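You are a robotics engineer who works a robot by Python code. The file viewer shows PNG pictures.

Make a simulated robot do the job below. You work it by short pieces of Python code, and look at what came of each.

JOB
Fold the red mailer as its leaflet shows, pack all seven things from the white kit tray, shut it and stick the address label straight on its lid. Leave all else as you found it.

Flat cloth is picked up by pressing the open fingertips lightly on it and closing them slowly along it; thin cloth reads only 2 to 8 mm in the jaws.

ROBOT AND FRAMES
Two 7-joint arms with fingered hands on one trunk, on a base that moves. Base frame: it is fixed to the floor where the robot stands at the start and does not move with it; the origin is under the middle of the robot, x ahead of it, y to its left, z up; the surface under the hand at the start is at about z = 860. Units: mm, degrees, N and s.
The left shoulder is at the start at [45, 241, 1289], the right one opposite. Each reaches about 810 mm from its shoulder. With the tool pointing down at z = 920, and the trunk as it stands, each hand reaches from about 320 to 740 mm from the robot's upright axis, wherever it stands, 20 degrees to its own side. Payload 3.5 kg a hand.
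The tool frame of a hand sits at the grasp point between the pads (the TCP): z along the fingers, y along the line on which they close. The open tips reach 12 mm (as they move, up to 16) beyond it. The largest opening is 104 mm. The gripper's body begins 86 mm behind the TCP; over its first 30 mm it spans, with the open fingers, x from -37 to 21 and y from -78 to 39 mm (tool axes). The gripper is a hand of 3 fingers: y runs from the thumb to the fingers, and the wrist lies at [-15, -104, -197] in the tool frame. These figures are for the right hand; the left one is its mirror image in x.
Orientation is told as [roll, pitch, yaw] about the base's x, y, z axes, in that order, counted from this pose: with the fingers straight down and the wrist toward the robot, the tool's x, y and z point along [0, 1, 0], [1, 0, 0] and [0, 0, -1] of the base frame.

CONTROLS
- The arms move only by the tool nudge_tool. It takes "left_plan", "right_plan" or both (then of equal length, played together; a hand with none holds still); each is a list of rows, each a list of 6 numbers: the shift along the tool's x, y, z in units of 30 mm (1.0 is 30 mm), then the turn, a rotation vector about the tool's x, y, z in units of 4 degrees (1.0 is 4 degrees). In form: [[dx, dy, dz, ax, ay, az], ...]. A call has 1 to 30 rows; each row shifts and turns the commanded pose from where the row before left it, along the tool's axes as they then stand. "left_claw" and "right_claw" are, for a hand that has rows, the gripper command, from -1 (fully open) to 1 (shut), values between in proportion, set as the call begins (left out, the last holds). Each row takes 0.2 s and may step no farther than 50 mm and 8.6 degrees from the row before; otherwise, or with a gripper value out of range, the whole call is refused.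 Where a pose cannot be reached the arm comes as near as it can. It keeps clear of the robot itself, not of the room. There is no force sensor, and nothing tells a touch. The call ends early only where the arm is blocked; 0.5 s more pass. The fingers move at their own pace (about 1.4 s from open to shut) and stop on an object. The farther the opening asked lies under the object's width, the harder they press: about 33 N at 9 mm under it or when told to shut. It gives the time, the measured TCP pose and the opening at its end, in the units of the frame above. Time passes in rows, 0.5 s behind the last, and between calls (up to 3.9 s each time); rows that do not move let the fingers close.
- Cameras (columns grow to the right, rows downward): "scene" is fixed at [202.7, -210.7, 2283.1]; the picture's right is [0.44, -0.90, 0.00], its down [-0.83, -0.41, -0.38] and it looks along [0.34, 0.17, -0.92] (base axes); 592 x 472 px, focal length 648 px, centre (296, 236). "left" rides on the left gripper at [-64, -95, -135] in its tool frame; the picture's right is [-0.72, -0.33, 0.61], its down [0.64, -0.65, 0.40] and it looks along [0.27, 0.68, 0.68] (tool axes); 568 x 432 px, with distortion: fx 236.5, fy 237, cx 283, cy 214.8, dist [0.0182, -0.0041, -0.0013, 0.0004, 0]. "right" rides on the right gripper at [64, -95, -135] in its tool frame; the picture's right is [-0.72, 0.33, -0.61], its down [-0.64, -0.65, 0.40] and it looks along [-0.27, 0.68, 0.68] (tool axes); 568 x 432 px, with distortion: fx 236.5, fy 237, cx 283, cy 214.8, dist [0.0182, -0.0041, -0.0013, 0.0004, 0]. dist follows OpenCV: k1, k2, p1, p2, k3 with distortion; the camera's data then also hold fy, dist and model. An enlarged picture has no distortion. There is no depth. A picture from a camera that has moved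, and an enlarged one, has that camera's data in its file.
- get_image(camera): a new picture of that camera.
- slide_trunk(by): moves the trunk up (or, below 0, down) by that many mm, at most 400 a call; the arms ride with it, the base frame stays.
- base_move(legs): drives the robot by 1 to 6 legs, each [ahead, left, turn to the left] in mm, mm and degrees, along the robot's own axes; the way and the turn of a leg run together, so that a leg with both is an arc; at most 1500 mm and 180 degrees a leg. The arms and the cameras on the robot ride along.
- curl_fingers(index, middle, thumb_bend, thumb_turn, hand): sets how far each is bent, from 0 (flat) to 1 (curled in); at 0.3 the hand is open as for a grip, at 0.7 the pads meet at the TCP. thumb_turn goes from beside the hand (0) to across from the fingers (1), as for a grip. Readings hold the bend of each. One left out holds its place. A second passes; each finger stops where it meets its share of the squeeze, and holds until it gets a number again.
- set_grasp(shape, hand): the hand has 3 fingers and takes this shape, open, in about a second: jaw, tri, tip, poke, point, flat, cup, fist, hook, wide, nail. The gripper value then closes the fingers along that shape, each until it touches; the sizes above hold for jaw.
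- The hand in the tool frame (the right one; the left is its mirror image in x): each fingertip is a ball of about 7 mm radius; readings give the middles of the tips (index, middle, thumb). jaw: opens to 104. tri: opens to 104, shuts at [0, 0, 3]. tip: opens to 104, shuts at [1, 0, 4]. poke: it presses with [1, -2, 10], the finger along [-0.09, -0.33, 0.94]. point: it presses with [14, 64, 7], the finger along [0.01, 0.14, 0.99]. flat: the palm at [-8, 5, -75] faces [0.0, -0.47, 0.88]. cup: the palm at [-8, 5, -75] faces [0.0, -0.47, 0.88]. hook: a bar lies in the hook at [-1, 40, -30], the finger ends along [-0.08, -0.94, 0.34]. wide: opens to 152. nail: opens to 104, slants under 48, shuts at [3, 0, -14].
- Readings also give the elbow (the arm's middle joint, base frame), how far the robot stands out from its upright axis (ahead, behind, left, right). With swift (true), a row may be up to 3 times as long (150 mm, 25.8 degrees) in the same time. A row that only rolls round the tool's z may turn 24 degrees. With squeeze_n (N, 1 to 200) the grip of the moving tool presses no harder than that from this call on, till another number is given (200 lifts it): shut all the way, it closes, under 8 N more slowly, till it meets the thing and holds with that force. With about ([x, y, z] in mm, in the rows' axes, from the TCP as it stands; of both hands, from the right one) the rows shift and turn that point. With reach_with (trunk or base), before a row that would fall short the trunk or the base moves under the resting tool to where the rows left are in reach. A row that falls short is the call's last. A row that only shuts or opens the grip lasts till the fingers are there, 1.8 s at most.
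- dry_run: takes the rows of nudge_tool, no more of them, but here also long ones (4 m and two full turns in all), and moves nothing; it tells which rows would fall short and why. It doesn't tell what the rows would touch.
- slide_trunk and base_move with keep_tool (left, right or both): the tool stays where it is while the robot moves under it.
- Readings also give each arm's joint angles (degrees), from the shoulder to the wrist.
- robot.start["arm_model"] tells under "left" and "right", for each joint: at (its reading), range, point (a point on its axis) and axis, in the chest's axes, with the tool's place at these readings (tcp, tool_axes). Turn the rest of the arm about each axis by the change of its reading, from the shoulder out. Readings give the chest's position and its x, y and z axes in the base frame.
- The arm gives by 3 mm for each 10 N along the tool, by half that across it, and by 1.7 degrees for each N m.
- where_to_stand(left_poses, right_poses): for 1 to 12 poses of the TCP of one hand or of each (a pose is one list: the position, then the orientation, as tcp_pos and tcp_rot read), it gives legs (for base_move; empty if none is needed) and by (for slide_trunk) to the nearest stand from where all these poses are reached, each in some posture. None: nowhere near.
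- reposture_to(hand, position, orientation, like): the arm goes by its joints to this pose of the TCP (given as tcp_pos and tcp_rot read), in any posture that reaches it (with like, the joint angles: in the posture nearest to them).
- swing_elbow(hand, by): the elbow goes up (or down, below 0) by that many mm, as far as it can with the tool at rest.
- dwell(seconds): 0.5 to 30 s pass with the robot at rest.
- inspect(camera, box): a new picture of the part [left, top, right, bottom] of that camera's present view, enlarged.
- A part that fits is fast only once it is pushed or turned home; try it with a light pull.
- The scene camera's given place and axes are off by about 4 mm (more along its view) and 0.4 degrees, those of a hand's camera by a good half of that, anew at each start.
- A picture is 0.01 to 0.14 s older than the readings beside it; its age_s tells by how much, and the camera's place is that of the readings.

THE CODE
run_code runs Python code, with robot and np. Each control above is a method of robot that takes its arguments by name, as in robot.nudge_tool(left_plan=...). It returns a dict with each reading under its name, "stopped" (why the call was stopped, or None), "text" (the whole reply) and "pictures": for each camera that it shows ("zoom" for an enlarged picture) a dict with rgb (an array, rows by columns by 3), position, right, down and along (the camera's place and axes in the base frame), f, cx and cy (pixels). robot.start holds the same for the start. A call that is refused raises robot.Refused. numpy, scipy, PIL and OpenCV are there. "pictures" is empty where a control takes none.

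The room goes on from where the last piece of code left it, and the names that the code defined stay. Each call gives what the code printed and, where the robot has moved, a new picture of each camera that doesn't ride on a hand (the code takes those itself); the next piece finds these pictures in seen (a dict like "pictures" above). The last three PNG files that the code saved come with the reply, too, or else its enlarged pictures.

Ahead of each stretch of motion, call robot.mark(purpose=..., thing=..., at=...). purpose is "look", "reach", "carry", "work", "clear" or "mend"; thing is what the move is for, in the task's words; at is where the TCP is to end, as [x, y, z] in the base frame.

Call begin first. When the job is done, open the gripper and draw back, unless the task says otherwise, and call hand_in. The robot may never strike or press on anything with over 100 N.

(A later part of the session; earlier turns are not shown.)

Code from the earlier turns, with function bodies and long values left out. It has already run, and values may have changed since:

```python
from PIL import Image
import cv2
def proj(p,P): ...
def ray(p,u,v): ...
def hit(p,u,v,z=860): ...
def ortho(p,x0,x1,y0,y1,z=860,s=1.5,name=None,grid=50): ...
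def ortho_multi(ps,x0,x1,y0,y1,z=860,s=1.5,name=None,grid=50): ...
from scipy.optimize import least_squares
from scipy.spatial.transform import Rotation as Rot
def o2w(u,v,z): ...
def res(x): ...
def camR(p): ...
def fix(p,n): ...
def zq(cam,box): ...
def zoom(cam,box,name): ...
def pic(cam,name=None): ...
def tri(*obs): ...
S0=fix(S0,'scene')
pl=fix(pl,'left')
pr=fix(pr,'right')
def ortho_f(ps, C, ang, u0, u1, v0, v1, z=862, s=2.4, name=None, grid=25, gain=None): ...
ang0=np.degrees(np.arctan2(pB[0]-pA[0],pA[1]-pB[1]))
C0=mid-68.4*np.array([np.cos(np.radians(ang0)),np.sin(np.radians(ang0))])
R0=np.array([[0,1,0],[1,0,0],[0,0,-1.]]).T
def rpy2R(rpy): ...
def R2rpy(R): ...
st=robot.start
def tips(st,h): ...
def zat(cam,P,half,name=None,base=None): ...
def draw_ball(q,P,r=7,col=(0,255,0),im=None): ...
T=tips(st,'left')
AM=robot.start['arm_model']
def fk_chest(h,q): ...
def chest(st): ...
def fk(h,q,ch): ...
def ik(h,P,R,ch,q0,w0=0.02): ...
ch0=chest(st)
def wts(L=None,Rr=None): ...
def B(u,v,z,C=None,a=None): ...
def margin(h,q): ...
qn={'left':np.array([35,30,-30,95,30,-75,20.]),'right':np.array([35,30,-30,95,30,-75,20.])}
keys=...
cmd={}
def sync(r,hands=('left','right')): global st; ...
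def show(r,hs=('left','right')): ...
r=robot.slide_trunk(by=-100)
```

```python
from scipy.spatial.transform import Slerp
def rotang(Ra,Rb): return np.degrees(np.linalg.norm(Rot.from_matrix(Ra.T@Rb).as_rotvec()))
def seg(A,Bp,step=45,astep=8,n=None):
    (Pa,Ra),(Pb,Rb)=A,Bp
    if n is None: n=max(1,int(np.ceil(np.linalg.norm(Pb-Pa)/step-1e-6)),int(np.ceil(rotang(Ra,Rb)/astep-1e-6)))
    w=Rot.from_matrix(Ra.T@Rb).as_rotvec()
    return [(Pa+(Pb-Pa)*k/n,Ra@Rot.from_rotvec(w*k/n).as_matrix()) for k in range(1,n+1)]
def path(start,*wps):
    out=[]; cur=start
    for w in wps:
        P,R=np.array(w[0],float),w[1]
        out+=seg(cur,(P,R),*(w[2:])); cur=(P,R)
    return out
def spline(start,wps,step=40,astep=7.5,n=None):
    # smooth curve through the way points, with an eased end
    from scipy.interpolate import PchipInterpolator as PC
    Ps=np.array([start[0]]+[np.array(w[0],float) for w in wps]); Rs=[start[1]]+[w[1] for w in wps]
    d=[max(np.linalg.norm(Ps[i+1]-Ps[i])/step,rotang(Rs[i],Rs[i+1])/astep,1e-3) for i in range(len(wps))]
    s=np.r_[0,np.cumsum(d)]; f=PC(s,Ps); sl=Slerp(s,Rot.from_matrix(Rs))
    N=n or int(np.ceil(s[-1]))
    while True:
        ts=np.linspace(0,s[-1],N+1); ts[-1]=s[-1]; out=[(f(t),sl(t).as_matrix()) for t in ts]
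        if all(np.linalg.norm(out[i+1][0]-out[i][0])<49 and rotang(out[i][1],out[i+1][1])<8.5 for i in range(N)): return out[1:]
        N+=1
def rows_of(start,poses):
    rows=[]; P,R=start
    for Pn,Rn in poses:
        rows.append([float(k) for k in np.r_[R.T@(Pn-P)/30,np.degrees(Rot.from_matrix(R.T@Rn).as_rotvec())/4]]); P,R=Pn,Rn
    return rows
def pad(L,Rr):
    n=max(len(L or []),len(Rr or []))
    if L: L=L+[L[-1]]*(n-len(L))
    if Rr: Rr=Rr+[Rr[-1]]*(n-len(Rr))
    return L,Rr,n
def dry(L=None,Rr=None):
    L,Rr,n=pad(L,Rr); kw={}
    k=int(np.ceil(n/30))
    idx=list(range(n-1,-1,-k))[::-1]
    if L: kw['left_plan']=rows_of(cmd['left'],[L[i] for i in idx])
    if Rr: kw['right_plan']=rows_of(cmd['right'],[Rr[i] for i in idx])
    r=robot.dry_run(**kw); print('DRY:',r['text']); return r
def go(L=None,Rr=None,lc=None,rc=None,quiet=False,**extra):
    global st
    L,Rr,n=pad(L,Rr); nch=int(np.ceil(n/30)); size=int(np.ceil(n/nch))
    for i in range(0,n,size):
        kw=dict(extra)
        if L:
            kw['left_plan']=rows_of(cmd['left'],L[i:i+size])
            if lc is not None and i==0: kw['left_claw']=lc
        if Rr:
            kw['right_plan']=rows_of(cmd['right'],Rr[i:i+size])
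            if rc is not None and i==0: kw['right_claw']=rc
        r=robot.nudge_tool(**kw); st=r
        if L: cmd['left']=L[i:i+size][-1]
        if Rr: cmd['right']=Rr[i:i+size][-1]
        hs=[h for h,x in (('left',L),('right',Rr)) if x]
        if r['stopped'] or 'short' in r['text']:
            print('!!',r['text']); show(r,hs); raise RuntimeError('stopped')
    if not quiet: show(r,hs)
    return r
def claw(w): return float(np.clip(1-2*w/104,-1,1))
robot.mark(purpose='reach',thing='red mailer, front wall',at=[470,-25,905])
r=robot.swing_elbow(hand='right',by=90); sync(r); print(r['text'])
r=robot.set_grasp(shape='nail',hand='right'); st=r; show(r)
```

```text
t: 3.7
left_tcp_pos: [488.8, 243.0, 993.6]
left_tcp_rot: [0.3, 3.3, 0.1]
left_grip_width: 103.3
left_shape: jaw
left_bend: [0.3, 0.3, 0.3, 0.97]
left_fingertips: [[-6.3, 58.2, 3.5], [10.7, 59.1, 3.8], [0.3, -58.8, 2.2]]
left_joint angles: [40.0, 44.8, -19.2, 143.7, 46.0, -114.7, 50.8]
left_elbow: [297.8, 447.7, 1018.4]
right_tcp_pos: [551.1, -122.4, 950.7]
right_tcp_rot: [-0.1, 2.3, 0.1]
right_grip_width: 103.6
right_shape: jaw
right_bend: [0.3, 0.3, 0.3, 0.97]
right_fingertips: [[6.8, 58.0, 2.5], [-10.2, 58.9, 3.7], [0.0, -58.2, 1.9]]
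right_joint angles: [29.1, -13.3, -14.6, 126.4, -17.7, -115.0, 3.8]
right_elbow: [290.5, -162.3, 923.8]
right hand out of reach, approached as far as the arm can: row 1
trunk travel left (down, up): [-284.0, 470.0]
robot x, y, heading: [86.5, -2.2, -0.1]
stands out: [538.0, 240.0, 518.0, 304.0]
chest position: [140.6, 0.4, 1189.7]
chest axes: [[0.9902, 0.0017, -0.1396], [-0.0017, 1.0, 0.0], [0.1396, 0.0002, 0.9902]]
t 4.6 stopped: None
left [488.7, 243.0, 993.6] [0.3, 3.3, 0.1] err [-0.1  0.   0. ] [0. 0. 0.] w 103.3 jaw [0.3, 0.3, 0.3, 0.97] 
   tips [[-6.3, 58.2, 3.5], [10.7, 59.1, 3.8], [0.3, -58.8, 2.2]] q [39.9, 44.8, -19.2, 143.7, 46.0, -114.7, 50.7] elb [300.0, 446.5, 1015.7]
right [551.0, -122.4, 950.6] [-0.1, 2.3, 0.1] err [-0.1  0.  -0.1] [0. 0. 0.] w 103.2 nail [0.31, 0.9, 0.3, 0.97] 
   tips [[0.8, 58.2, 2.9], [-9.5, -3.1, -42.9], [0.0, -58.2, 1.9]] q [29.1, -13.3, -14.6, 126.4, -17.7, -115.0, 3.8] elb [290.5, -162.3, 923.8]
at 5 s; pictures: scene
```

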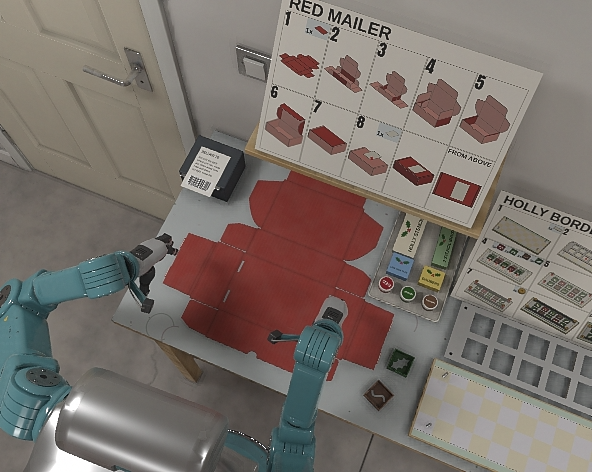

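```python
def rx(a): return Rot.from_euler('x',a,degrees=True).as_matrix()
def ry(a): return Rot.from_euler('y',a,degrees=True).as_matrix()
def rz(a): return Rot.from_euler('z',a,degrees=True).as_matrix()
def ori(yaw,tilt=0,roll=0): return rz(yaw)@ry(-tilt)@rx(roll)@R0   # tilt>0: fingers point ahead
def hinge(p,ax,a):
    R=Rot.from_rotvec(np.array(ax,float)*np.radians(a)).as_matrix(); T=np.eye(4); T[:3,:3]=R; p=np.array(p,float); T[:3,3]=p-R@p; return T
ANG=dict(F=0,Bk=0,Lid=0,Tk=0,FEl=0,FEr=0,BEl=0,BEr=0,Sl=0,Sr=0,S1l=0,S1r=0,S2l=0,S2r=0,Dl=0,Dr=0)
BOX={'C':C0.copy(),'a':ang0}
def frames(A,C=None,a=None):
    C=BOX['C'] if C is None else C; a=BOX['a'] if a is None else a
    T0=np.eye(4); T0[:3,:3]=rz(a); T0[:3,3]=[C[0],C[1],860.8]
    T={'base':T0}
    T['F']=T0@hinge([-74.3,0,0],[0,1,0],A['F']); T['Bk']=T0@hinge([74.3,0,0],[0,-1,0],A['Bk'])
    T['Lid']=T['Bk']@hinge([143.7,0,0],[0,-1,0],A['Lid']); T['Tk']=T['Lid']@hinge([288.3,0,0],[0,-1,0],A['Tk'])
    for s,k in ((1,'l'),(-1,'r')):
        T['FE'+k]=T['F']@hinge([0,s*113,0],[s,0,0],A['FE'+k]); T['BE'+k]=T['Bk']@hinge([0,s*113,0],[s,0,0],A['BE'+k])
        T['D'+k]=T['Lid']@hinge([0,s*104.7,0],[s,0,0],A['D'+k])
        T['S'+k]=T0@hinge([0,s*116,0],[s,0,0],A['S'+k]); T['S1'+k]=T['S'+k]@hinge([0,s*185.6,0],[s,0,0],A['S1'+k]); T['S2'+k]=T['S1'+k]@hinge([0,s*192.3,0],[s,0,0],A['S2'+k])
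    return T
POLY={'base':[(-74.3,-116),(74.3,-116),(74.3,116),(-74.3,116)],'F':[(-143,-113),(-74.3,-113),(-74.3,113),(-143,113)],'Bk':[(74.3,-113),(143.7,-113),(143.7,113),(74.3,113)],
'Lid':[(143.7,-104.7),(288.3,-104.7),(288.3,104.7),(143.7,104.7)],'Tk':[(288.3,-100),(328,-100),(343,-94),(351.7,-77),(351.7,77),(343,94),(328,100),(288.3,100)]}
for s,k in ((1,'l'),(-1,'r')):
    POLY['FE'+k]=[(-77.3,s*113),(-77.3,s*179),(-81,s*182.5),(-125.5,s*182.5),(-138,s*157.5),(-141,s*113)]
    POLY['BE'+k]=[(77.8,s*113),(77.8,s*179),(81,s*182.5),(125.8,s*182.5),(138.5,s*157.5),(141.3,s*113)]
    POLY['D'+k]=[(145.5,s*104.7),(147,s*114),(152,s*124),(161,s*134.5),(173,s*144.5),(189,s*155),(207,s*165),(261,s*165),(281.5,s*104.7)]
    POLY['S'+k]=[(-75.7,s*116),(75.7,s*116),(75.7,s*185.6),(-75.7,s*185.6)]
    POLY['S1'+k]=[(-71.5,s*185.6),(71.5,s*185.6),(71.3,s*192.3),(-71.3,s*192.3)]
    POLY['S2'+k]=[(-71.3,s*192.3),(71.3,s*192.3),(68.6,s*259.3),(-68.6,s*259.3)]
def Pw(T,u,v,w=0): return (T@np.array([u,v,w,1.]))[:3]
def Bx(u,v,z): return B(u,v,z,BOX['C'],BOX['a'])
def overlay(p,A=None,C=None,a=None,im=None,col=(0,255,0),names=None,gain=1.3):
    A=ANG if A is None else A; T=frames(A,C,a); im=np.clip(p['rgb']*gain,0,255).astype(np.uint8) if im is None else im
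    for n,poly in POLY.items():
        if names and n not in names: continue
        pts=[]
        for i in range(len(poly)):
            A0,A1=np.array(poly[i]),np.array(poly[(i+1)%len(poly)])
            pts+=[Pw(T[n],*(A0+(A1-A0)*t)) for t in (0,.25,.5,.75)]
        pts=np.array(pts)
        if ((pts-p['position'])@p['along']).min()<15: continue
        cv2.polylines(im,[np.round(np.clip(proj(p,pts),-5000,5000)*8).astype(np.int32)],True,col,1,cv2.LINE_AA,3)
    return im
def hand_spheres(h,tp):
    # rough, right-hand tool frame; tp = fingertips as read for this hand
    tp=np.array(tp,float).copy()
    if h=='left': tp[:,0]*=-1
    S=[]; w=np.array([-15,-104,-197.]); d=np.array([0,.707,.707])
    for t in (0,30,60,85): S.append((*(w+d*t),43,'wrist'))
    for t in (115,140,162): S.append((*(w+d*t+[7,0,0]),30,'palm'))
    for i,x0 in ((0,8),(1,-15)):
        k=np.array([x0,33,-66.]); t=tp[i]; L=np.linalg.norm(t-k); dd=(t-k)/L; n=np.array([0,dd[2],-dd[1]]); bul=np.sqrt(max(92**2-L**2,0))*0.42
        for f,rr in ((0,12),(.2,11),(.4,11),(.6,10),(.8,8.5),(1,7)):
            S.append((*(k+(t-k)*f+n*bul*4*f*(1-f)*.9),rr,'tipI' if (f==1 and i==0) else ('tipM' if f==1 else 'finger')))
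    k=np.array([0,-42,-92.]); t=tp[2]; L=np.linalg.norm(t-k); dd=(t-k)/L; n=-np.array([0,dd[2],-dd[1]]); bul=np.sqrt(max(100**2-L**2,0))*0.4
    for f,rr in ((0,22),(.25,20),(.5,13),(.7,11),(.85,8.5),(1,7)): S.append((*(k+(t-k)*f+n*bul*4*f*(1-f)),rr,'tipT' if f==1 else 'thumb'))
    c=np.array([64,-95,-135.])+np.array([.27,-.68,-.68])*14; S.append((*c,24,'cam')); S.append((*(c*.5+(w+d*55)*.5),14,'cam'))
    P=np.array([s[:3] for s in S]); 
    if h=='left': P[:,0]*=-1
    return P,np.array([s[3] for s in S],float),[s[4] for s in S]
def world_spheres(h,pose,tp):
    P,rr,n=hand_spheres(h,tp); return pose[0]+P@pose[1].T,rr,n
def poly_dist(T,poly,P):
    Q=(P-T[:3,3])@T[:3,:3]; c=np.array(poly,np.float32).reshape(-1,1,2)
    d=np.array([max(0,-cv2.pointPolygonTest(c,(float(q[0]),float(q[1])),True)) for q in Q]); return np.hypot(d,Q[:,2])
def clear(h,pose,tp,A=None,thr=8):
    P,rr,n=world_spheres(h,pose,tp); T=frames(ANG if A is None else A); out={}
    for k,poly in POLY.items():
        d=poly_dist(T[k],poly,P)-rr-0.8
        for i in np.where(d<thr)[0]: out[(k,n[i])]=min(out.get((k,n[i]),99),round(float(d[i]),1))
    d=P[:,2]-rr-860
    for i in np.where(d<thr)[0]: out[('table',n[i])]=min(out.get(('table',n[i]),99),round(float(d[i]),1))
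    return ' '.join(f'{a}-{b}:{v}' for (a,b),v in out.items())
def hh(pL,tL,pR,tR):
    A,ra,na=world_spheres('left',pL,tL); Bq,rb,nb=world_spheres('right',pR,tR)
    d=np.linalg.norm(A[:,None]-Bq[None],axis=2)-ra[:,None]-rb[None]; i,j=np.unravel_index(d.argmin(),d.shape); return round(d.min()),na[i],nb[j]
sc=pic('scene'); q=zq('scene',[60,200,400,472]); im=overlay(q)
for h in ('left','right'):
    P,rr,n=world_spheres(h,cmd[h],st[h+'_fingertips'])
    for p_,r_ in zip(P,rr): im=draw_ball(q,p_,r_,(255,255,0),im)
Image.fromarray(cv2.resize(im,None,fx=2,fy=2,interpolation=cv2.INTER_CUBIC)).save('o.png')
SHUT={'right':[[6,7,4],[-11,7,4],[0,-8,3]],'left':[[-6,7,4],[11,7,4],[0,-8,3]]}
for u,v,yaw,tilt in [(0,90,-30,15),(-5,100,-45,15),(-10,100,-60,20),(-10,135,-45,15)]:
    pL=(Bx(u,v,13),ori(yaw,tilt))
    print(u,v,yaw,tilt)
    for A in (dict(ANG,F=125),dict(ANG,F=90,Bk=110),dict(ANG,F=90,Bk=120)): print('   ',clear('left',pL,SHUT['left'],A))
    print('   ',hh(pL,SHUT['left'],(Bx(-20,-45,70),ori(3,15)),st['right_fingertips']), ik('left',*pL,chest(st),qn['left'])[0].round())
```

```text
0 90 -30 15
    base-tipI:2.3 base-tipM:2.3 base-tipT:-0.6 F-thumb:-5.3 FEl-thumb:-4.8 table-tipI:3.9 table-tipM:3.9 table-tipT:1.0
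    base-tipI:2.3 base-tipM:2.3 base-tipT:-0.6 Lid-finger:6.7 table-tipI:3.9 table-tipM:3.9 table-tipT:1.0
    base-tipI:2.3 base-tipM:2.3 base-tipT:-0.6 Bk-finger:-3.0 Lid-palm:-9.5 Lid-finger:-8.5 Dl-wrist:3.1 Dl-palm:-9.4 Dl-finger:-1.6 table-tipI:3.9 table-tipM:3.9 table-tipT:1.0
    (55, 'cam', 'cam') [ 27.  30. -34. 121.  23. -66.  18.]
-5 100 -45 15
    base-tipI:2.3 base-tipM:2.3 base-tipT:-0.6 F-thumb:2.8 FEl-thumb:-4.6 Sl-tipT:5.2 table-tipI:3.9 table-tipM:3.9 table-tipT:1.0
    base-tipI:2.3 base-tipM:2.3 base-tipT:-0.6 Sl-tipT:5.2 table-tipI:3.9 table-tipM:3.9 table-tipT:1.0
    base-tipI:2.3 base-tipM:2.3 base-tipT:-0.6 Bk-finger:3.7 Lid-palm:-6.5 Lid-finger:-4.6 Dl-wrist:-6.5 Dl-palm:-8.2 Dl-finger:-2.7 Sl-tipT:5.2 table-tipI:3.9 table-tipM:3.9 table-tipT:1.0
    (99, 'cam', 'cam') [ 29.  36. -33. 117.  44. -58.  -0.]
-10 100 -60 20
    base-tipI:3.0 base-tipM:3.0 base-tipT:-1.2 FEl-thumb:-8.3 Sl-tipT:4.4 table-tipI:4.6 table-tipM:4.6 table-tipT:0.4
    base-tipI:3.0 base-tipM:3.0 base-tipT:-1.2 Sl-tipT:4.4 table-tipI:4.6 table-tipM:4.6 table-tipT:0.4
    base-tipI:3.0 base-tipM:3.0 base-tipT:-1.2 Lid-palm:0.4 Lid-finger:2.6 Dl-wrist:-5.3 Dl-palm:-3.6 Dl-finger:3.5 Sl-tipT:4.4 table-tipI:4.6 table-tipM:4.6 table-tipT:0.4
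    (108, 'finger', 'tipI') [ 26.  34. -25. 111.  66. -58. -29.]
-10 135 -45 15
    base-tipI:5.9 FEl-thumb:-8.3 Sl-tipI:2.3 Sl-tipM:2.3 Sl-tipT:-0.6 table-tipI:3.9 table-tipM:3.9 table-tipT:1.0
    base-tipI:5.9 Sl-tipI:2.3 Sl-tipM:2.3 Sl-tipT:-0.6 table-tipI:3.9 table-tipM:3.9 table-tipT:1.0
    base-tipI:5.9 Dl-palm:-3.9 Dl-finger:-0.3 Sl-tipI:2.3 Sl-tipM:2.3 Sl-tipT:-0.6 table-tipI:3.9 table-tipM:3.9 table-tipT:1.0
    (131, 'cam', 'cam') [ 25.  41. -29. 119.  50. -56.  -4.]
at 5 s; pictures: o.png
```

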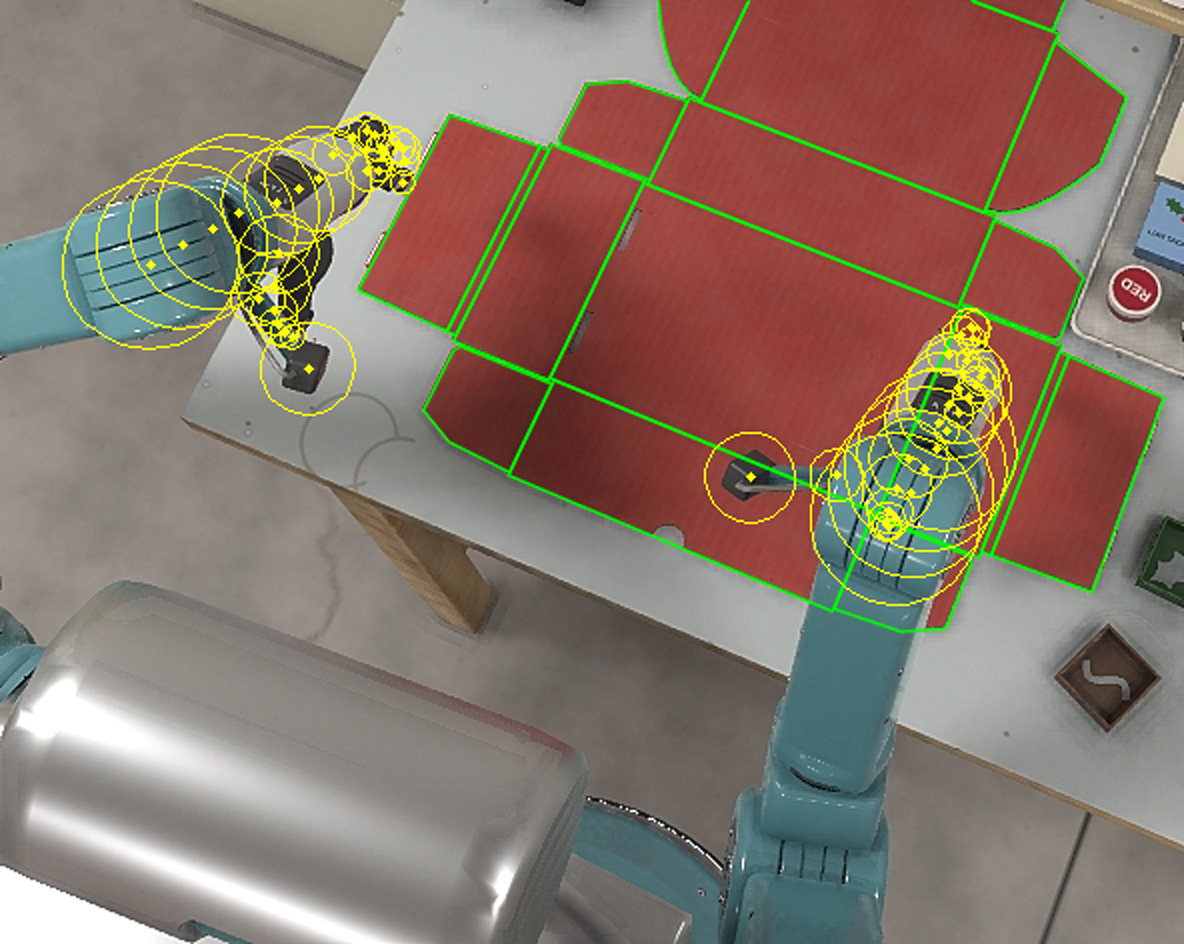

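```python
pL=(Bx(5,92,35),ori(-50,8)); pR=(Bx(-132,-45,38),ori(ang0,12))
L=spline(cmd['left'],[(Bx(-20,140,90),ori(-32,5)),pL]); Rr=spline(cmd['right'],[(Bx(-95,-80,75),ori(ang0,8)),pR],n=len(L))
dry(L,Rr)
robot.mark(purpose='reach',thing='red mailer, base and front wall',at=list(pR[0]))
go(L,Rr,lc=claw(2),rc=claw(44))
T=tips(st,'right'); q1=zat('right',T[2],35,'z1.png'); q2=zat('right',T[0],35,'z2.png'); pic('left','z3.png');
```

```text
DRY: right hand would fall short: row 7 (row 7: the arm would meet the robot's body; short by 9.0 mm and 1.0 degrees; the last pose is in reach with the trunk moved by 50.0 mm; with reach_with the robot looks for a place from which the rows are in reach)
left fingertips at the last pose, as now bent (base frame): [[616.0, 57.0, 902.0], [630.0, 67.0, 901.0], [546.0, 150.0, 886.0]]
right fingertips at the last pose, as now bent (base frame): [[512.0, -35.0, 907.0], [444.0, -49.0, 939.0], [398.0, -43.0, 884.0]]
!! t: 5.2
left_tcp_pos: [488.7, 243.0, 993.6]
left_tcp_rot: [0.3, 3.3, 0.1]
left_grip_width: 91.3
left_shape: jaw
left_bend: [0.36, 0.35, 0.35, 0.97]
left_fingertips: [[-6.0, 51.0, 3.6], [11.2, 52.7, 4.3], [0.0, -54.3, 2.8]]
left_joint angles: [39.9, 44.8, -19.2, 143.7, 46.0, -114.7, 50.7]
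left_elbow: [300.0, 446.5, 1015.7]
right_tcp_pos: [551.0, -122.4, 950.6]
right_tcp_rot: [-0.1, 2.3, 0.1]
right_grip_width: 73.6
right_shape: nail
right_bend: [0.42, 0.93, 0.41, 0.98]
right_fingertips: [[-0.1, 43.8, 3.0], [-9.1, -2.7, -46.5], [0.6, -46.7, 3.4]]
right_joint angles: [29.1, -13.3, -14.6, 126.4, -17.7, -115.0, 3.8]
right_elbow: [290.5, -162.3, 923.8]
left joints allow a turn about the tool's z of: [240.0, -90.0]
right joints allow a turn about the tool's z of: [0.0, -10.0]
trunk travel left (down, up): [-285.0, 469.0]
robot x, y, heading: [86.5, -2.2, -0.1]
stands out: [521.0, 240.0, 518.0, 304.0]
chest position: [140.5, 0.4, 1189.6]
chest axes: [[0.9902, 0.0017, -0.1395], [-0.0017, 1.0, 0.0], [0.1395, 0.0002, 0.9902]]
stopped in row 1 (right hand): the arm was blocked (arm near the robot's body); the commanded pose is now the measured one
t 5.2 stopped: stopped in row 1 (right hand): the arm was blocked (arm near the robot's body); the commanded pose is now the measured one
left [488.7, 243.0, 993.6] [0.3, 3.3, 0.1] err [-95.1 137.4  98.6] [ 5.2 10.4 49.9] w 91.3 jaw [0.36, 0.35, 0.35, 0.97] 
   tips [[-6.0, 51.0, 3.6], [11.2, 52.7, 4.3], [0.0, -54.3, 2.8]] q [39.9, 44.8, -19.2, 143.7, 46.0, -114.7, 50.7] elb [300.0, 446.5, 1015.7]
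right [551.0, -122.4, 950.6] [-0.1, 2.3, 0.1] err [ 95.8 -83.1  52.6] [-0.5 14.3 -3.3] w 73.6 nail [0.42, 0.93, 0.41, 0.98] 
   tips [[-0.1, 43.8, 3.0], [-9.1, -2.7, -46.5], [0.6, -46.7, 3.4]] q [29.1, -13.3, -14.6, 126.4, -17.7, -115.0, 3.8] elb [290.5, -162.3, 923.8]
Traceback (most recent call last):
  File "code23", line 6, in <module>
    go(L,Rr,lc=claw(2),rc=claw(44))
    ~~^^^^^^^^^^^^^^^^^^^^^^^^^^^^^
  File "code21", line 59, in go
    print('!!',r['text']); show(r,hs); raise RuntimeError('stopped')
                                       ^^^^^^^^^^^^^^^^^^^^^^^^^^^^^
RuntimeError: stopped
at 6 s; pictures: scene
```

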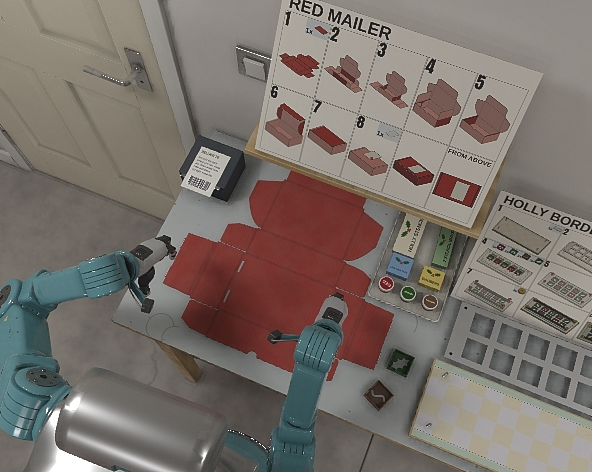

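```python
sync(st); ch=chest(st); q0=np.array(st['right_joint angles'])
pR=(Bx(-128,-45,55),ori(ang0,12))
for like in ([25,30,-45,120,-10,-75,40],[30,45,-55,120,-10,-75,50],[20,20,-40,120,-20,-75,40]):
    q1,ep,er=ik('right',*pR,ch,np.array(like,float)); print(q1.round(),ep,fk('right',q1,ch)[2][3].round())
    for t in (.25,.5,.75):
        p,R,pts,_=fk('right',q0+(q1-q0)*t,ch); print('   ',p.round(),R2rpy(R).round(),pts[3].round())
```

```text
[  22.    8.  -57.  139.  -24. -109.   42.] 0.006094331981935619 [ 249. -258.  898.]
    [ 541. -104.  951.] [-2. -3. -1.] [ 283. -186.  915.]
    [523. -82. 945.] [-3. -7. -0.] [ 274. -209.  907.]
    [496. -59. 933.] [ -2. -11.   1.] [ 262. -233.  901.]
[  66.   21.  -90.  139.   10. -115.   93.] 0.0803556890156442 [ 407. -322. 1031.]
    [ 554.  -53. 1007.] [  2. -11.   3.] [ 332. -199.  940.]
    [ 524.   -5. 1013.] [  4. -17.   6.] [ 366. -238.  964.]
    [488.   3. 974.] [  3. -16.   7.] [ 392. -279.  995.]
[  16.    4.  -53.  139.  -28. -105.   35.] 0.005253317445940627 [ 222. -238.  890.]
    [ 539. -106.  945.] [-2. -2. -1.] [ 277. -181.  913.]
    [521. -86. 938.] [-3. -7. -1.] [ 260. -199.  903.]
    [495. -63. 927.] [ -2. -10.   1.] [ 241. -218.  896.]
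at 6 s; pictures: none, as the robot has not moved
```

```python
def chest_at(s,bx=86.5,by=0,hd=0):
    Rh=rz(hd); return (np.array([bx,by,0])+Rh@np.array([27-0.27*s,0,1289.4+s]), Rh@ry(4-0.04*s))
def best_ik(h,P,R,ch,seeds=([35,30,-30,95,30,-75,20.],[20,30,-50,110,-20,-70,50.])):
    rng=np.array(AM[h]['range']); best=None
    for q0 in seeds:
        def f(q):
            p,Rq,pts,_=fk(h,q,ch); m=np.minimum(q-rng[:,0],rng[:,1]-q)
            return np.r_[p-P,4*np.degrees(Rot.from_matrix(Rq@R.T).as_rotvec()),0.01*(q-np.array(q0)),0.05*np.maximum(0,25-m),0.05*max(0,12-q[1])]
        s=least_squares(f,np.array(q0,float),bounds=(rng[:,0],rng[:,1]),max_nfev=60)
        if best is None or s.cost<best.cost: best=s
    return best.x,np.linalg.norm(best.fun[:6])
keys=[('right',B(-128,-45,10),ori(3,12)),('right',B(-128,-45,50),ori(3,12)),('right',B(-128,-75,10),ori(3,35)),('right',B(-30,-45,60),ori(3,15)),('left',B(5,92,13),ori(-50,8)),
('right',B(165,-135,15),ori(48,15)),('right',B(40,-110,130),ori(48,15)),
('left',B(0,250,15),ori(-87,15)),('left',B(0,90,40),ori(-87,0)),('right',B(0,-250,15),ori(93,15)),('right',B(0,-90,40),ori(93,0)),('left',B(0,40,120),ori(-87,15)),('right',B(-90,-170,30),ori(30,15)),
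('right',[720,-200,875],ori(3,0)),('left',[725,290,935],ori(3,60)),('left',B(-65,-20,80),ori(-10,60)),('right',B(74,0,260),ori(20,50))]
for s,bx in [(-100,86),(-50,86),(-20,86),(0,86),(30,86)]:
    ch=chest_at(s,bx); out=[]
    for h,P,R in keys:
        q,e=best_ik(h,np.array(P,float),R,ch); m=margin(h,q); out.append(f"{e:.0f}/{m.min():.0f}j{m.argmin()+1}")
    print(s,bx,' '.join(out))
```

```text
-100 86 0/10j4 0/6j4 0/10j4 0/17j6 0/33j4 0/36j2 0/35j4 0/25j6 0/25j6 0/22j6 0/24j6 0/25j6 0/5j4 0/37j6 0/46j4 0/24j4 0/25j4
-50 86 0/18j4 0/13j4 0/20j4 0/26j6 0/42j4 0/33j2 0/40j4 0/28j6 0/28j6 0/22j6 0/26j6 0/28j6 0/14j4 0/41j2 0/54j7 0/35j4 0/29j4
-20 86 0/24j4 0/18j4 0/27j4 0/32j4 0/48j4 0/27j4 0/44j4 0/29j6 0/31j6 0/23j6 0/29j6 0/30j6 0/20j4 0/40j2 0/44j7 0/42j2 0/33j4
0 86 0/28j4 0/21j4 0/32j4 0/36j4 0/50j2 5/10j4 0/48j4 0/28j6 0/35j6 0/23j6 0/32j6 0/32j6 0/24j4 0/38j2 0/38j7 0/41j2 0/36j4
30 86 0/34j4 0/27j4 0/40j4 0/36j2 0/48j2 22/9j4 0/47j2 0/28j6 0/36j6 5/10j4 0/34j2 0/34j6 0/31j4 0/35j2 0/34j2 0/39j2 0/37j2
at 6 s; pictures: none, as the robot has not moved
```

```python
robot.mark(purpose='mend',thing='room for the right arm',at=[548,-122,1025])
r=robot.slide_trunk(by=70); sync(r); show(r); print(r['chest position'])
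def dry(L=None,Rr=None,verbose=False):
    L,Rr,n=pad(L,Rr); kw={}
    k=int(np.ceil(n/30)); idx=list(range(n-1,-1,-k))[::-1]
    if L: kw['left_plan']=rows_of(cmd['left'],[L[i] for i in idx])
    if Rr: kw['right_plan']=rows_of(cmd['right'],[Rr[i] for i in idx])
    r=robot.dry_run(**kw); ok='fall short' not in r['text']
    if verbose or not ok: print('DRY:',r['text'])
    return ok
_go=go
def go(L=None,Rr=None,check=True,**kw):
    if check and not dry(L,Rr): raise RuntimeError('dry run fails; nothing moved')
    return _go(L,Rr,**kw)
pL=(Bx(5,92,35),ori(-50,8)); pR=(Bx(-132,-45,38),ori(ang0,12))
L=spline(cmd['left'],[(Bx(-20,140,100),ori(-32,5)),pL]); Rr=spline(cmd['right'],[(Bx(-85,-80,85),ori(ang0,8)),pR],n=len(L))
print(dry(L,Rr,True))
```

```text
t 7.8 stopped: None
left [489.4, 241.9, 1064.1] [0.3, 3.4, 0.1] err [0. 0. 0.] [0. 0. 0.] w 15.1 jaw [0.66, 0.66, 0.62, 1.0] 
   tips [[-6.1, 11.2, 5.3], [11.0, 12.9, 3.9], [-0.2, -18.6, 3.0]] q [39.6, 45.3, -22.0, 139.7, 45.6, -112.0, 50.0] elb [288.1, 447.7, 1092.9]
right [551.9, -122.0, 1019.9] [-0.2, 2.2, 0.1] err [0. 0. 0.] [0. 0. 0.] w 43.9 nail [0.63, 0.93, 0.4, 1.0] 
   tips [[0.6, 29.0, -14.3], [-9.1, -2.7, -46.5], [0.1, -30.0, -15.5]] q [31.2, -3.5, -19.3, 122.4, -6.9, -115.1, 15.6] elb [298.5, -212.3, 1002.7]
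[123.5, 0.4, 1261.0]
DRY: every row is in reach
left fingertips at the last pose, as now bent (base frame): [[583.0, 97.0, 892.0], [597.0, 107.0, 893.0], [575.0, 117.0, 891.0]]
right fingertips at the last pose, as now bent (base frame): [[480.0, -37.0, 919.0], [442.0, -49.0, 944.0], [422.0, -40.0, 907.0]]
True
at 8 s; pictures: scene
```

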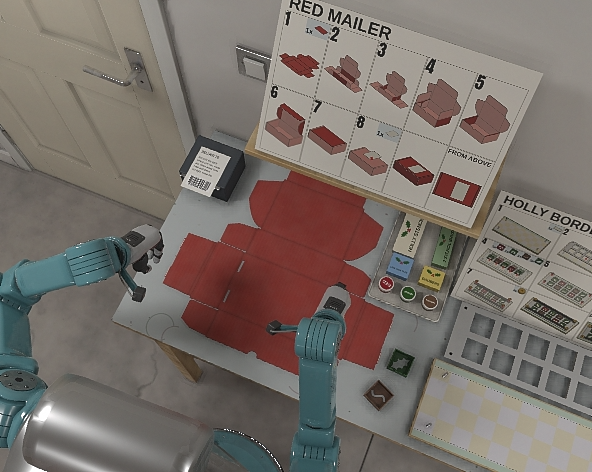

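```python
T=tips(st,'right'); pr_=pic('right','z3.png')
def axes_on(q,P,R,im):
    for k,col in enumerate([(255,0,0),(0,255,0),(0,0,255)]):
        cv2.line(im,tuple(int(t) for t in proj(q,P)),tuple(int(t) for t in proj(q,P+10*R[:,k])),col,1)
    return im
qn1=zat('right',T[2],45,base=pr_); qn2=zat('right',T[0],45,base=pr_)
for q,n,P in((qn1,'z1.png',T[2]),(qn2,'z2.png',T[0])):
    im=np.clip(q['rgb']*1.6,0,255).astype(np.uint8); im=draw_ball(q,P,im=im); im=axes_on(q,P,cmd['right'][1],im)
    Image.fromarray(cv2.resize(im,None,fx=1.6,fy=1.6,interpolation=cv2.INTER_CUBIC)).save(n)
stN=st
```

```text
at 8 s; pictures: z3.png, z1.png, z2.png
```

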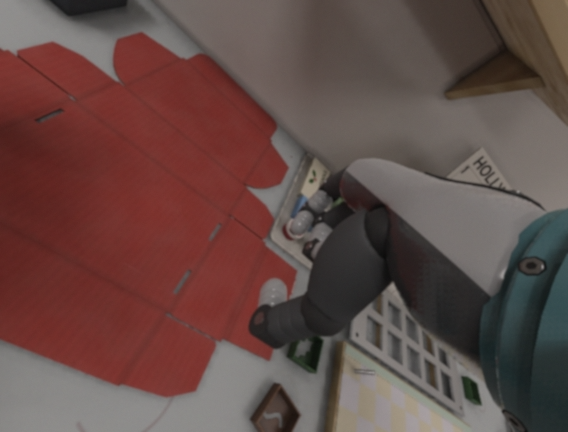

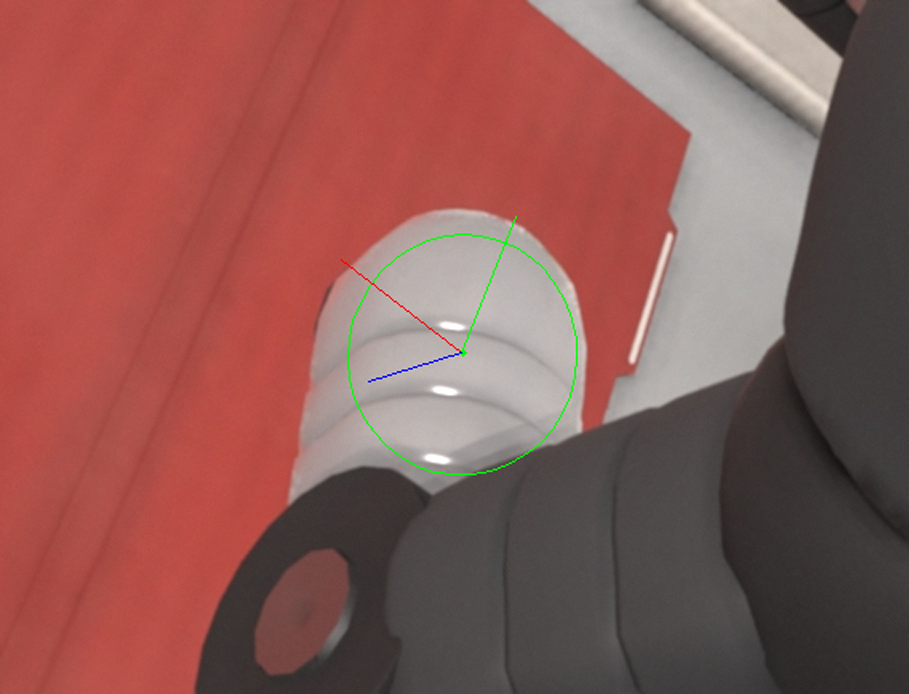

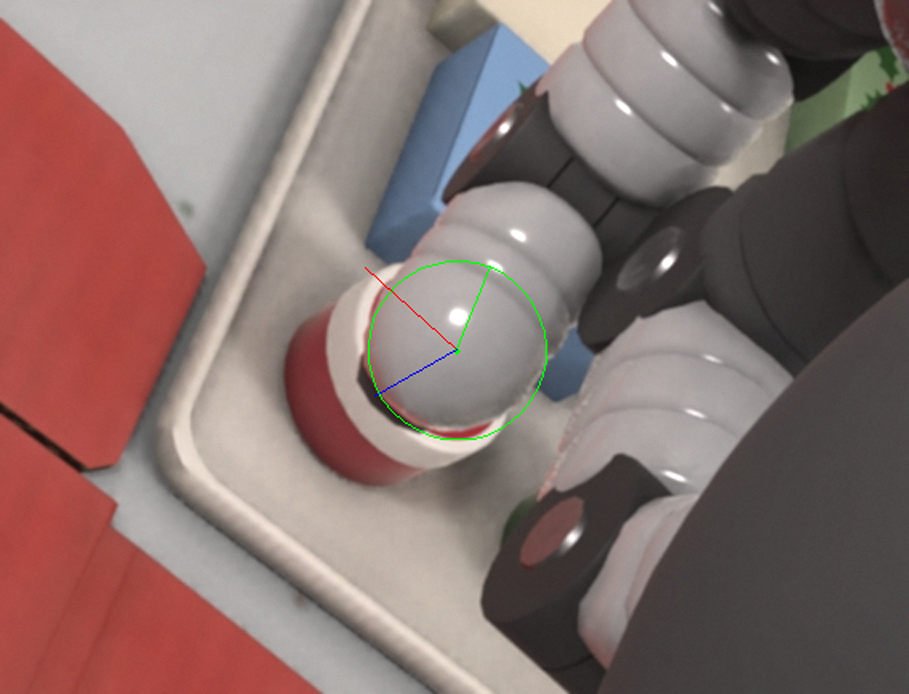

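```python
CAMT={'left':dict(pos=np.array([-64,-95,-135.]),right=np.array([-0.72,-0.33,0.61]),down=np.array([0.64,-0.65,0.40]),along=np.array([0.27,0.68,0.68])),
      'right':dict(pos=np.array([64,-95,-135.]),right=np.array([-0.72,0.33,-0.61]),down=np.array([-0.64,-0.65,0.40]),along=np.array([-0.27,0.68,0.68]))}
def vcam(h,pose):
    c=CAMT[h]; P,R=pose
    return dict(position=P+R@c['pos'],right=R@c['right'],down=R@c['down'],along=R@c['along'],f=236.5,cx=283,cy=215)
pL=(Bx(5,92,24),ori(-68,8)); pR=(Bx(-128,-45,8),ori(ang0,8))
print(proj(vcam('left',pL),Bx(-150,-45,5)))
print(clear('right',pR,st['right_fingertips'],thr=25)); print(clear('left',pL,st['left_fingertips'],thr=25))
L=spline(cmd['left'],[(Bx(-15,130,90),ori(-48,5)),pL]); Rr=spline(cmd['right'],[(Bx(-100,-65,60),ori(ang0,6)),pR],n=len(L))
robot.mark(purpose='reach',thing='red mailer, base and front wall',at=list(pR[0]))
go(L,Rr,lc=claw(2))
T=tips(st,'right'); pl_=pic('left','z3.png'); qa=zat('left',(T[2]+T[0])/2,50,'z1.png',base=pl_); qb=zat('right',T[2],60,'z2.png'); print(T)
```

```text
[446.64  61.22]
F-tipI:17.6 F-tipT:17.1 table-tipI:19.2 table-thumb:18.0 table-tipT:12.2
base-finger:22.9 base-tipI:11.7 base-tipM:13.3 base-thumb:20.5 base-tipT:9.8 Sl-thumb:20.4 Sl-tipT:11.2 table-finger:24.5 table-tipI:13.3 table-tipM:14.9 table-thumb:22.0 table-tipT:11.4
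t 10.7 stopped: None
left [584.4, 106.1, 885.6] [0.2, -8.1, -67.9] err [0.6 0.5 1.6] [-0.  -0.2  0.1] w 0.0 jaw [0.71, 0.72, 0.74, 1.0] 
   tips [[-5.8, 0.9, 3.6], [10.6, 0.1, 1.1], [2.3, -0.4, 0.4]] q [40.1, 31.5, -43.6, 90.0, 70.9, -59.1, -37.5] elb [311.5, 379.0, 1052.4]
right [458.8, -38.1, 868.3] [0.2, -8.0, 3.5] err [-0.4  1.   0.3] [0.2 0.  0.1] w 43.9 nail [0.63, 0.93, 0.4, 1.0] 
   tips [[0.6, 29.0, -14.3], [-9.1, -2.7, -46.5], [0.1, -30.0, -15.5]] q [10.9, 13.7, -53.9, 122.0, -22.1, -85.6, 50.1] elb [189.9, -287.9, 964.6]
[[485.44 -35.92 886.5 ]
 [450.24 -47.9  913.94]
 [426.99 -40.   879.47]]
at 11 s; pictures: scene, z3.png, z1.png, z2.png
```

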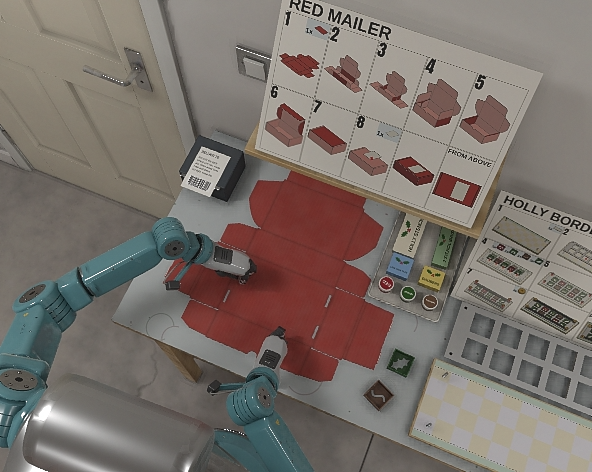

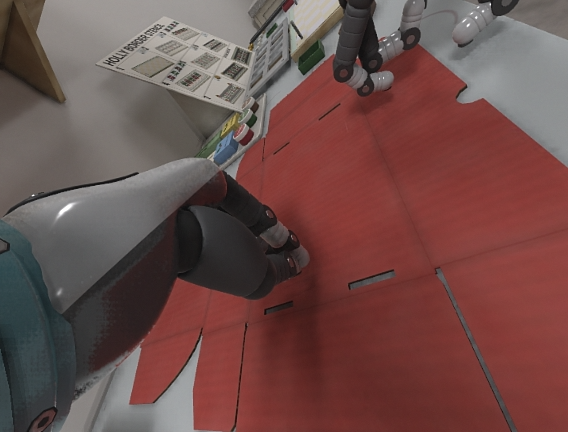

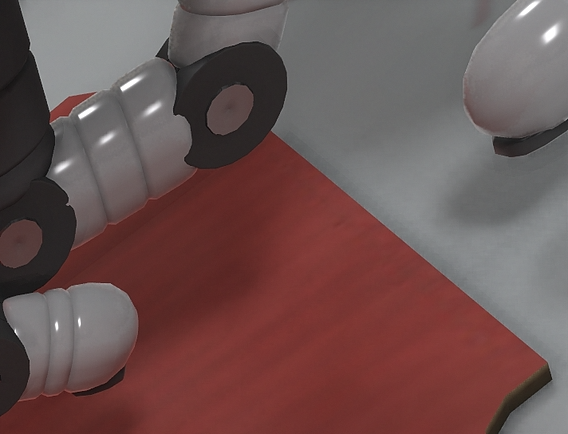

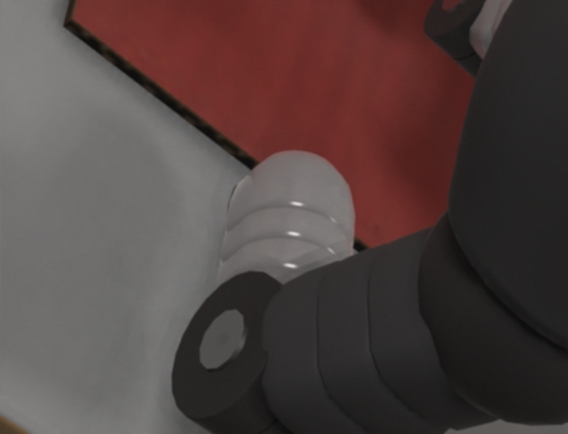

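```python
def plane_view(p,O,e1,e2,r1,r2,s=12,grid=5,gain=1.5):
    a=np.arange(r1[0],r1[1],1/s); b=np.arange(r2[1],r2[0],-1/s); A_,B_=np.meshgrid(a,b)
    P=O+A_[...,None]*e1+B_[...,None]*e2; uv=proj(p,P).astype(np.float32)
    im=np.clip(cv2.remap(p['rgb'],uv[...,0],uv[...,1],cv2.INTER_CUBIC)*gain,0,255).astype(np.uint8)
    for x in range(int(np.ceil(r1[0]/grid))*grid,int(r1[1])+1,grid):
        for y in range(int(np.ceil(r2[0]/grid))*grid,int(r2[1])+1,grid):
            cv2.circle(im,(int((x-r1[0])*s),int((r2[1]-y)*s)),1,(0,255,0),-1)
        cv2.putText(im,str(x),(int((x-r1[0])*s)-8,12),0,0.4,(255,255,0),1)
    for y in range(int(np.ceil(r2[0]/grid))*grid,int(r2[1])+1,grid): cv2.putText(im,str(y),(0,int((r2[1]-y)*s)+4),0,0.4,(255,255,0),1)
    return im
eu=rz(ang0)[:,0]; ev=rz(ang0)[:,1]; ez=np.array([0,0,1.])
qa=zat('left',T[2]-8*eu+5*ez,48,base=pl_)
im=plane_view(qa,T[2],eu,ez,(-35,25),(-20,25),s=16); cv2.circle(im,(35*16,25*16),7*16,(0,255,255),1); Image.fromarray(im).save('z1.png')
qi=zat('left',T[0]+8*eu+5*ez,48,base=pl_)
im=plane_view(qi,T[0],eu,ez,(-25,35),(-20,25),s=16); cv2.circle(im,(25*16,25*16),7*16,(0,255,255),1); Image.fromarray(im).save('z2.png')
Image.fromarray(qa['rgb']).save('z3.png'); print(qa['position']-T[2])
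```

```text
[ 55.16 225.36 125.92]
at 11 s; pictures: z1.png, z2.png, z3.png
```

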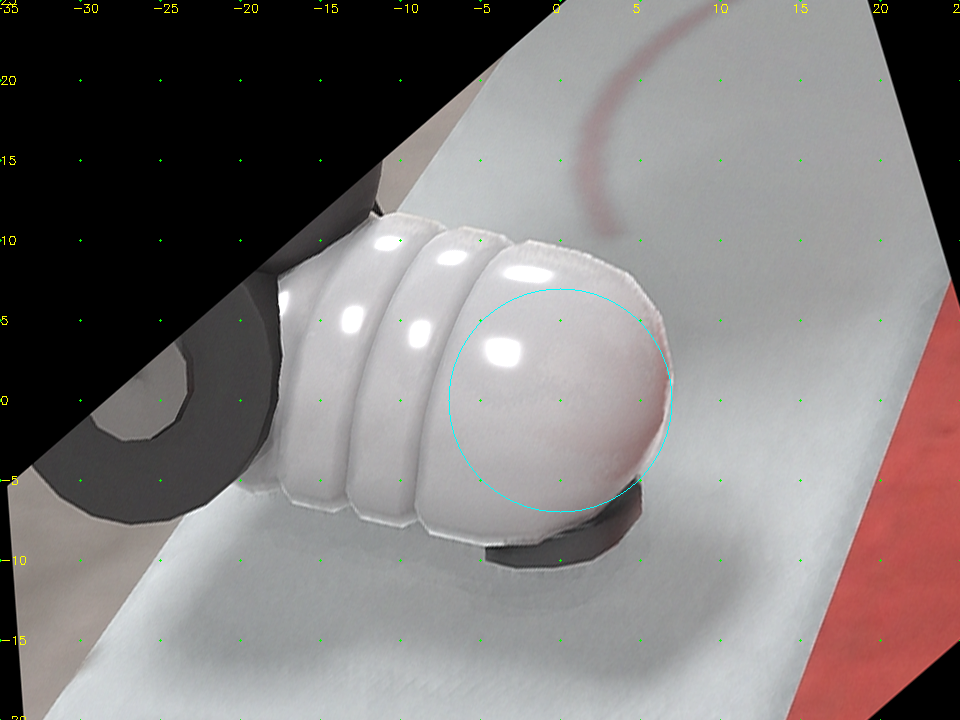

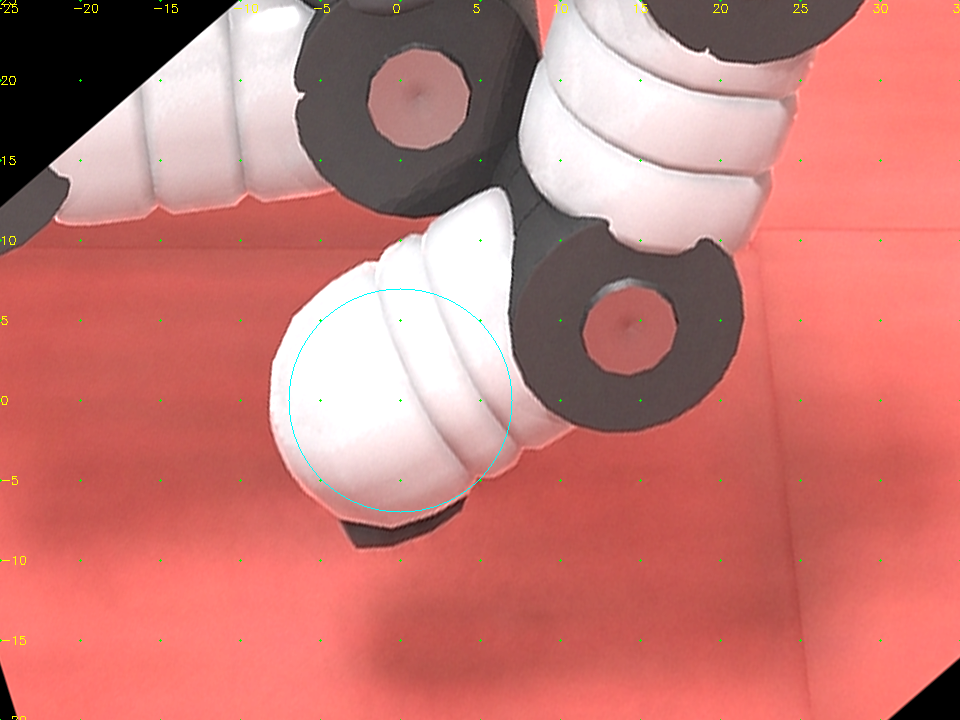

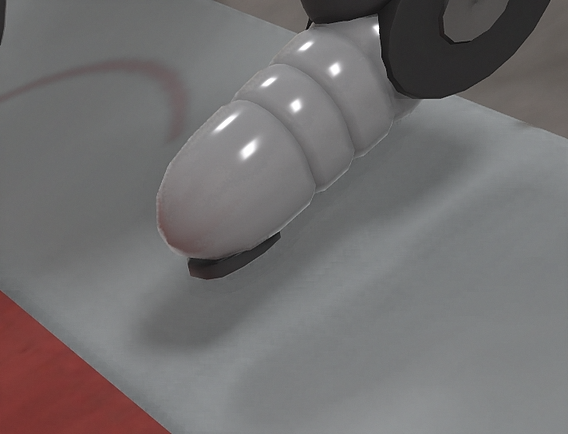

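```python
def tip_pose(tip,target,R): return (np.array(target,float)-R@np.array(tip,float),R)
def toB(P):
    d=np.array(P,float)-np.r_[BOX['C'],860]; return d@rz(BOX['a'])
thR=np.array(st['right_fingertips'][2]); Rf=ori(ang0,12)
robot.mark(purpose='work',thing='red mailer, front wall',at=list(tip_pose(thR,Bx(-150,-45,7.6),Rf)[0]))
L=path(cmd['left'],(Bx(5,92,14),ori(-68,8),10),(Bx(5,92,8.5),ori(-68,8),3))
Rr=path(cmd['right'],(*tip_pose(thR,Bx(-153,-45,11),Rf),9),(*tip_pose(thR,Bx(-151,-45,7.4),Rf),2))
go(L,Rr); print(toB(tips(st,'right')),toB(tips(st,'left')))
def side(name='z1.png'):
    T=tips(st,'right'); qa=zat('left',T[2]+4*eu,48)
    O=Bx(0,toB(T[2])[1],0); u=toB(T[2])[0]; z=T[2][2]-860
    im=plane_view(qa,O,eu,ez,(u-25,u+35),(z-20,z+20),s=14); cv2.circle(im,(25*14,20*14),7*14,(0,255,255),1); Image.fromarray(im).save(name)
side(); qb=zat('right',tips(st,'right')[2],60,'z2.png')
```

```text
t 12.1 stopped: None
left [584.4, 105.5, 873.9] [0.1, -8.4, -67.9] err [ 0.6 -0.1  5.4] [-0.3 -0.2  0.1] w 0.0 jaw [0.71, 0.72, 0.74, 1.0] 
   tips [[-6.1, -0.1, 4.0], [10.6, 0.1, 1.1], [2.1, -0.9, 1.0]] q [39.2, 30.9, -43.8, 88.3, 71.1, -57.7, -39.2] elb [310.3, 380.6, 1047.1]
right [467.0, -39.1, 859.5] [0.5, -11.8, 3.4] err [-1.8 -0.5  1. ] [0.5 0.2 0.1] w 43.9 nail [0.63, 0.93, 0.4, 1.0] 
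   tips [[0.6, 29.0, -14.3], [-9.1, -2.7, -46.5], [0.1, -30.0, -15.5]] q [9.9, 14.8, -54.9, 119.6, -26.0, -80.1, 53.0] elb [183.6, -295.4, 964.6]
[[ -94.79  -45.02   19.43]
 [-132.39  -54.97   44.39]
 [-152.78  -45.49    8.54]] [[-0.   89.41  9.92]
 [15.74 94.97 12.84]
 [ 7.37 93.2  12.78]]
at 12 s; pictures: scene, z1.png, z2.png
```

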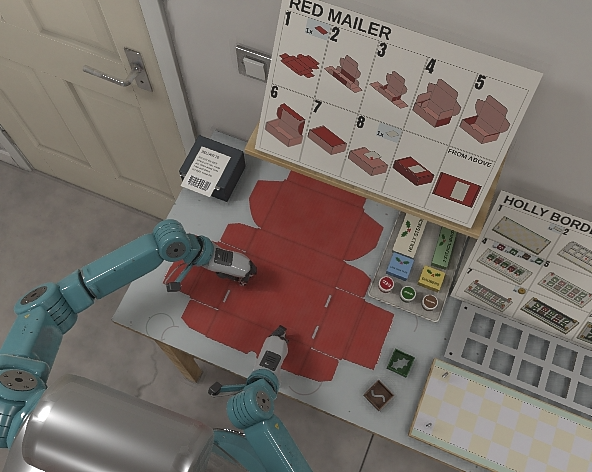

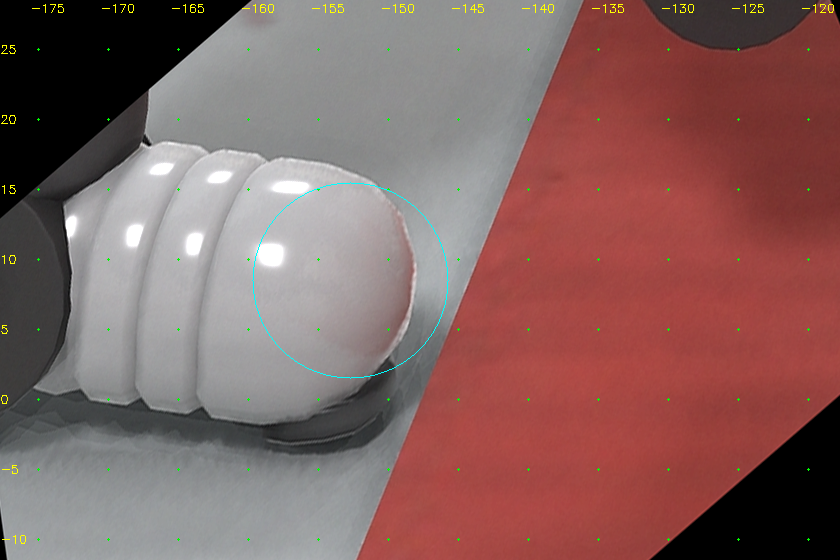

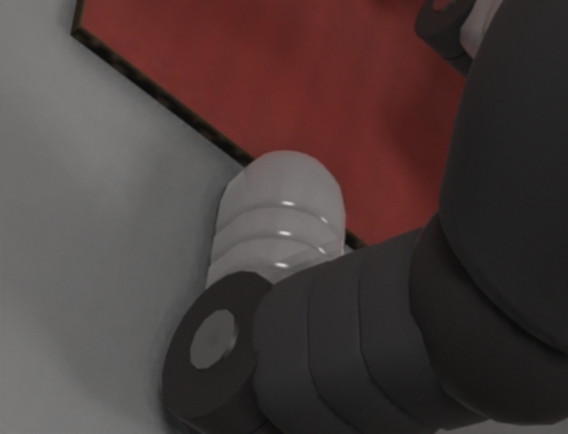

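```python
Rr=path(cmd['right'],(*tip_pose(thR,Bx(-144.5,-45,7.4),Rf),2.2))
go(None,Rr); print(toB(tips(st,'right'))); side('z1.png')
Rr=path(cmd['right'],(*tip_pose(thR,Bx(-144.3,-45,11),Rf),2),(*tip_pose(thR,Bx(-143,-45,20),Rf),3))
go(None,Rr); print(toB(tips(st,'right'))); side('z2.png'); qb=zat('right',tips(st,'right')[2],90,'z3.png')
```

```text
t 13.0 stopped: None
right [472.7, -39.1, 860.1] [0.4, -11.7, 3.4] err [-2.6 -0.9  1.6] [0.4 0.3 0. ] w 43.3 nail [0.63, 0.93, 0.4, 1.0] 
   tips [[0.6, 29.0, -14.3], [-9.1, -2.7, -46.5], [0.1, -30.0, -15.5]] q [10.7, 14.4, -54.3, 118.7, -25.1, -79.9, 52.6] elb [189.4, -293.4, 962.9]
[[ -89.06  -45.34   19.99]
 [-126.63  -55.23   45.02]
 [-147.08  -45.8     9.19]]
t 14.6 stopped: None
right [476.9, -38.0, 870.8] [0.4, -11.7, 3.3] err [ 0.1  0.1 -0.3] [ 0.4  0.3 -0.1] w 43.4 nail [0.63, 0.93, 0.41, 1.0] 
   tips [[0.6, 29.0, -14.3], [-9.1, -2.7, -46.5], [0.8, -29.2, -14.9]] q [11.4, 14.0, -53.7, 120.3, -24.4, -81.7, 51.2] elb [192.2, -292.7, 964.5]
[[ -84.8   -44.53   30.69]
 [-122.38  -54.37   55.72]
 [-141.91  -44.2    19.47]]
at 15 s; pictures: scene, z1.png, z2.png, z3.png
```

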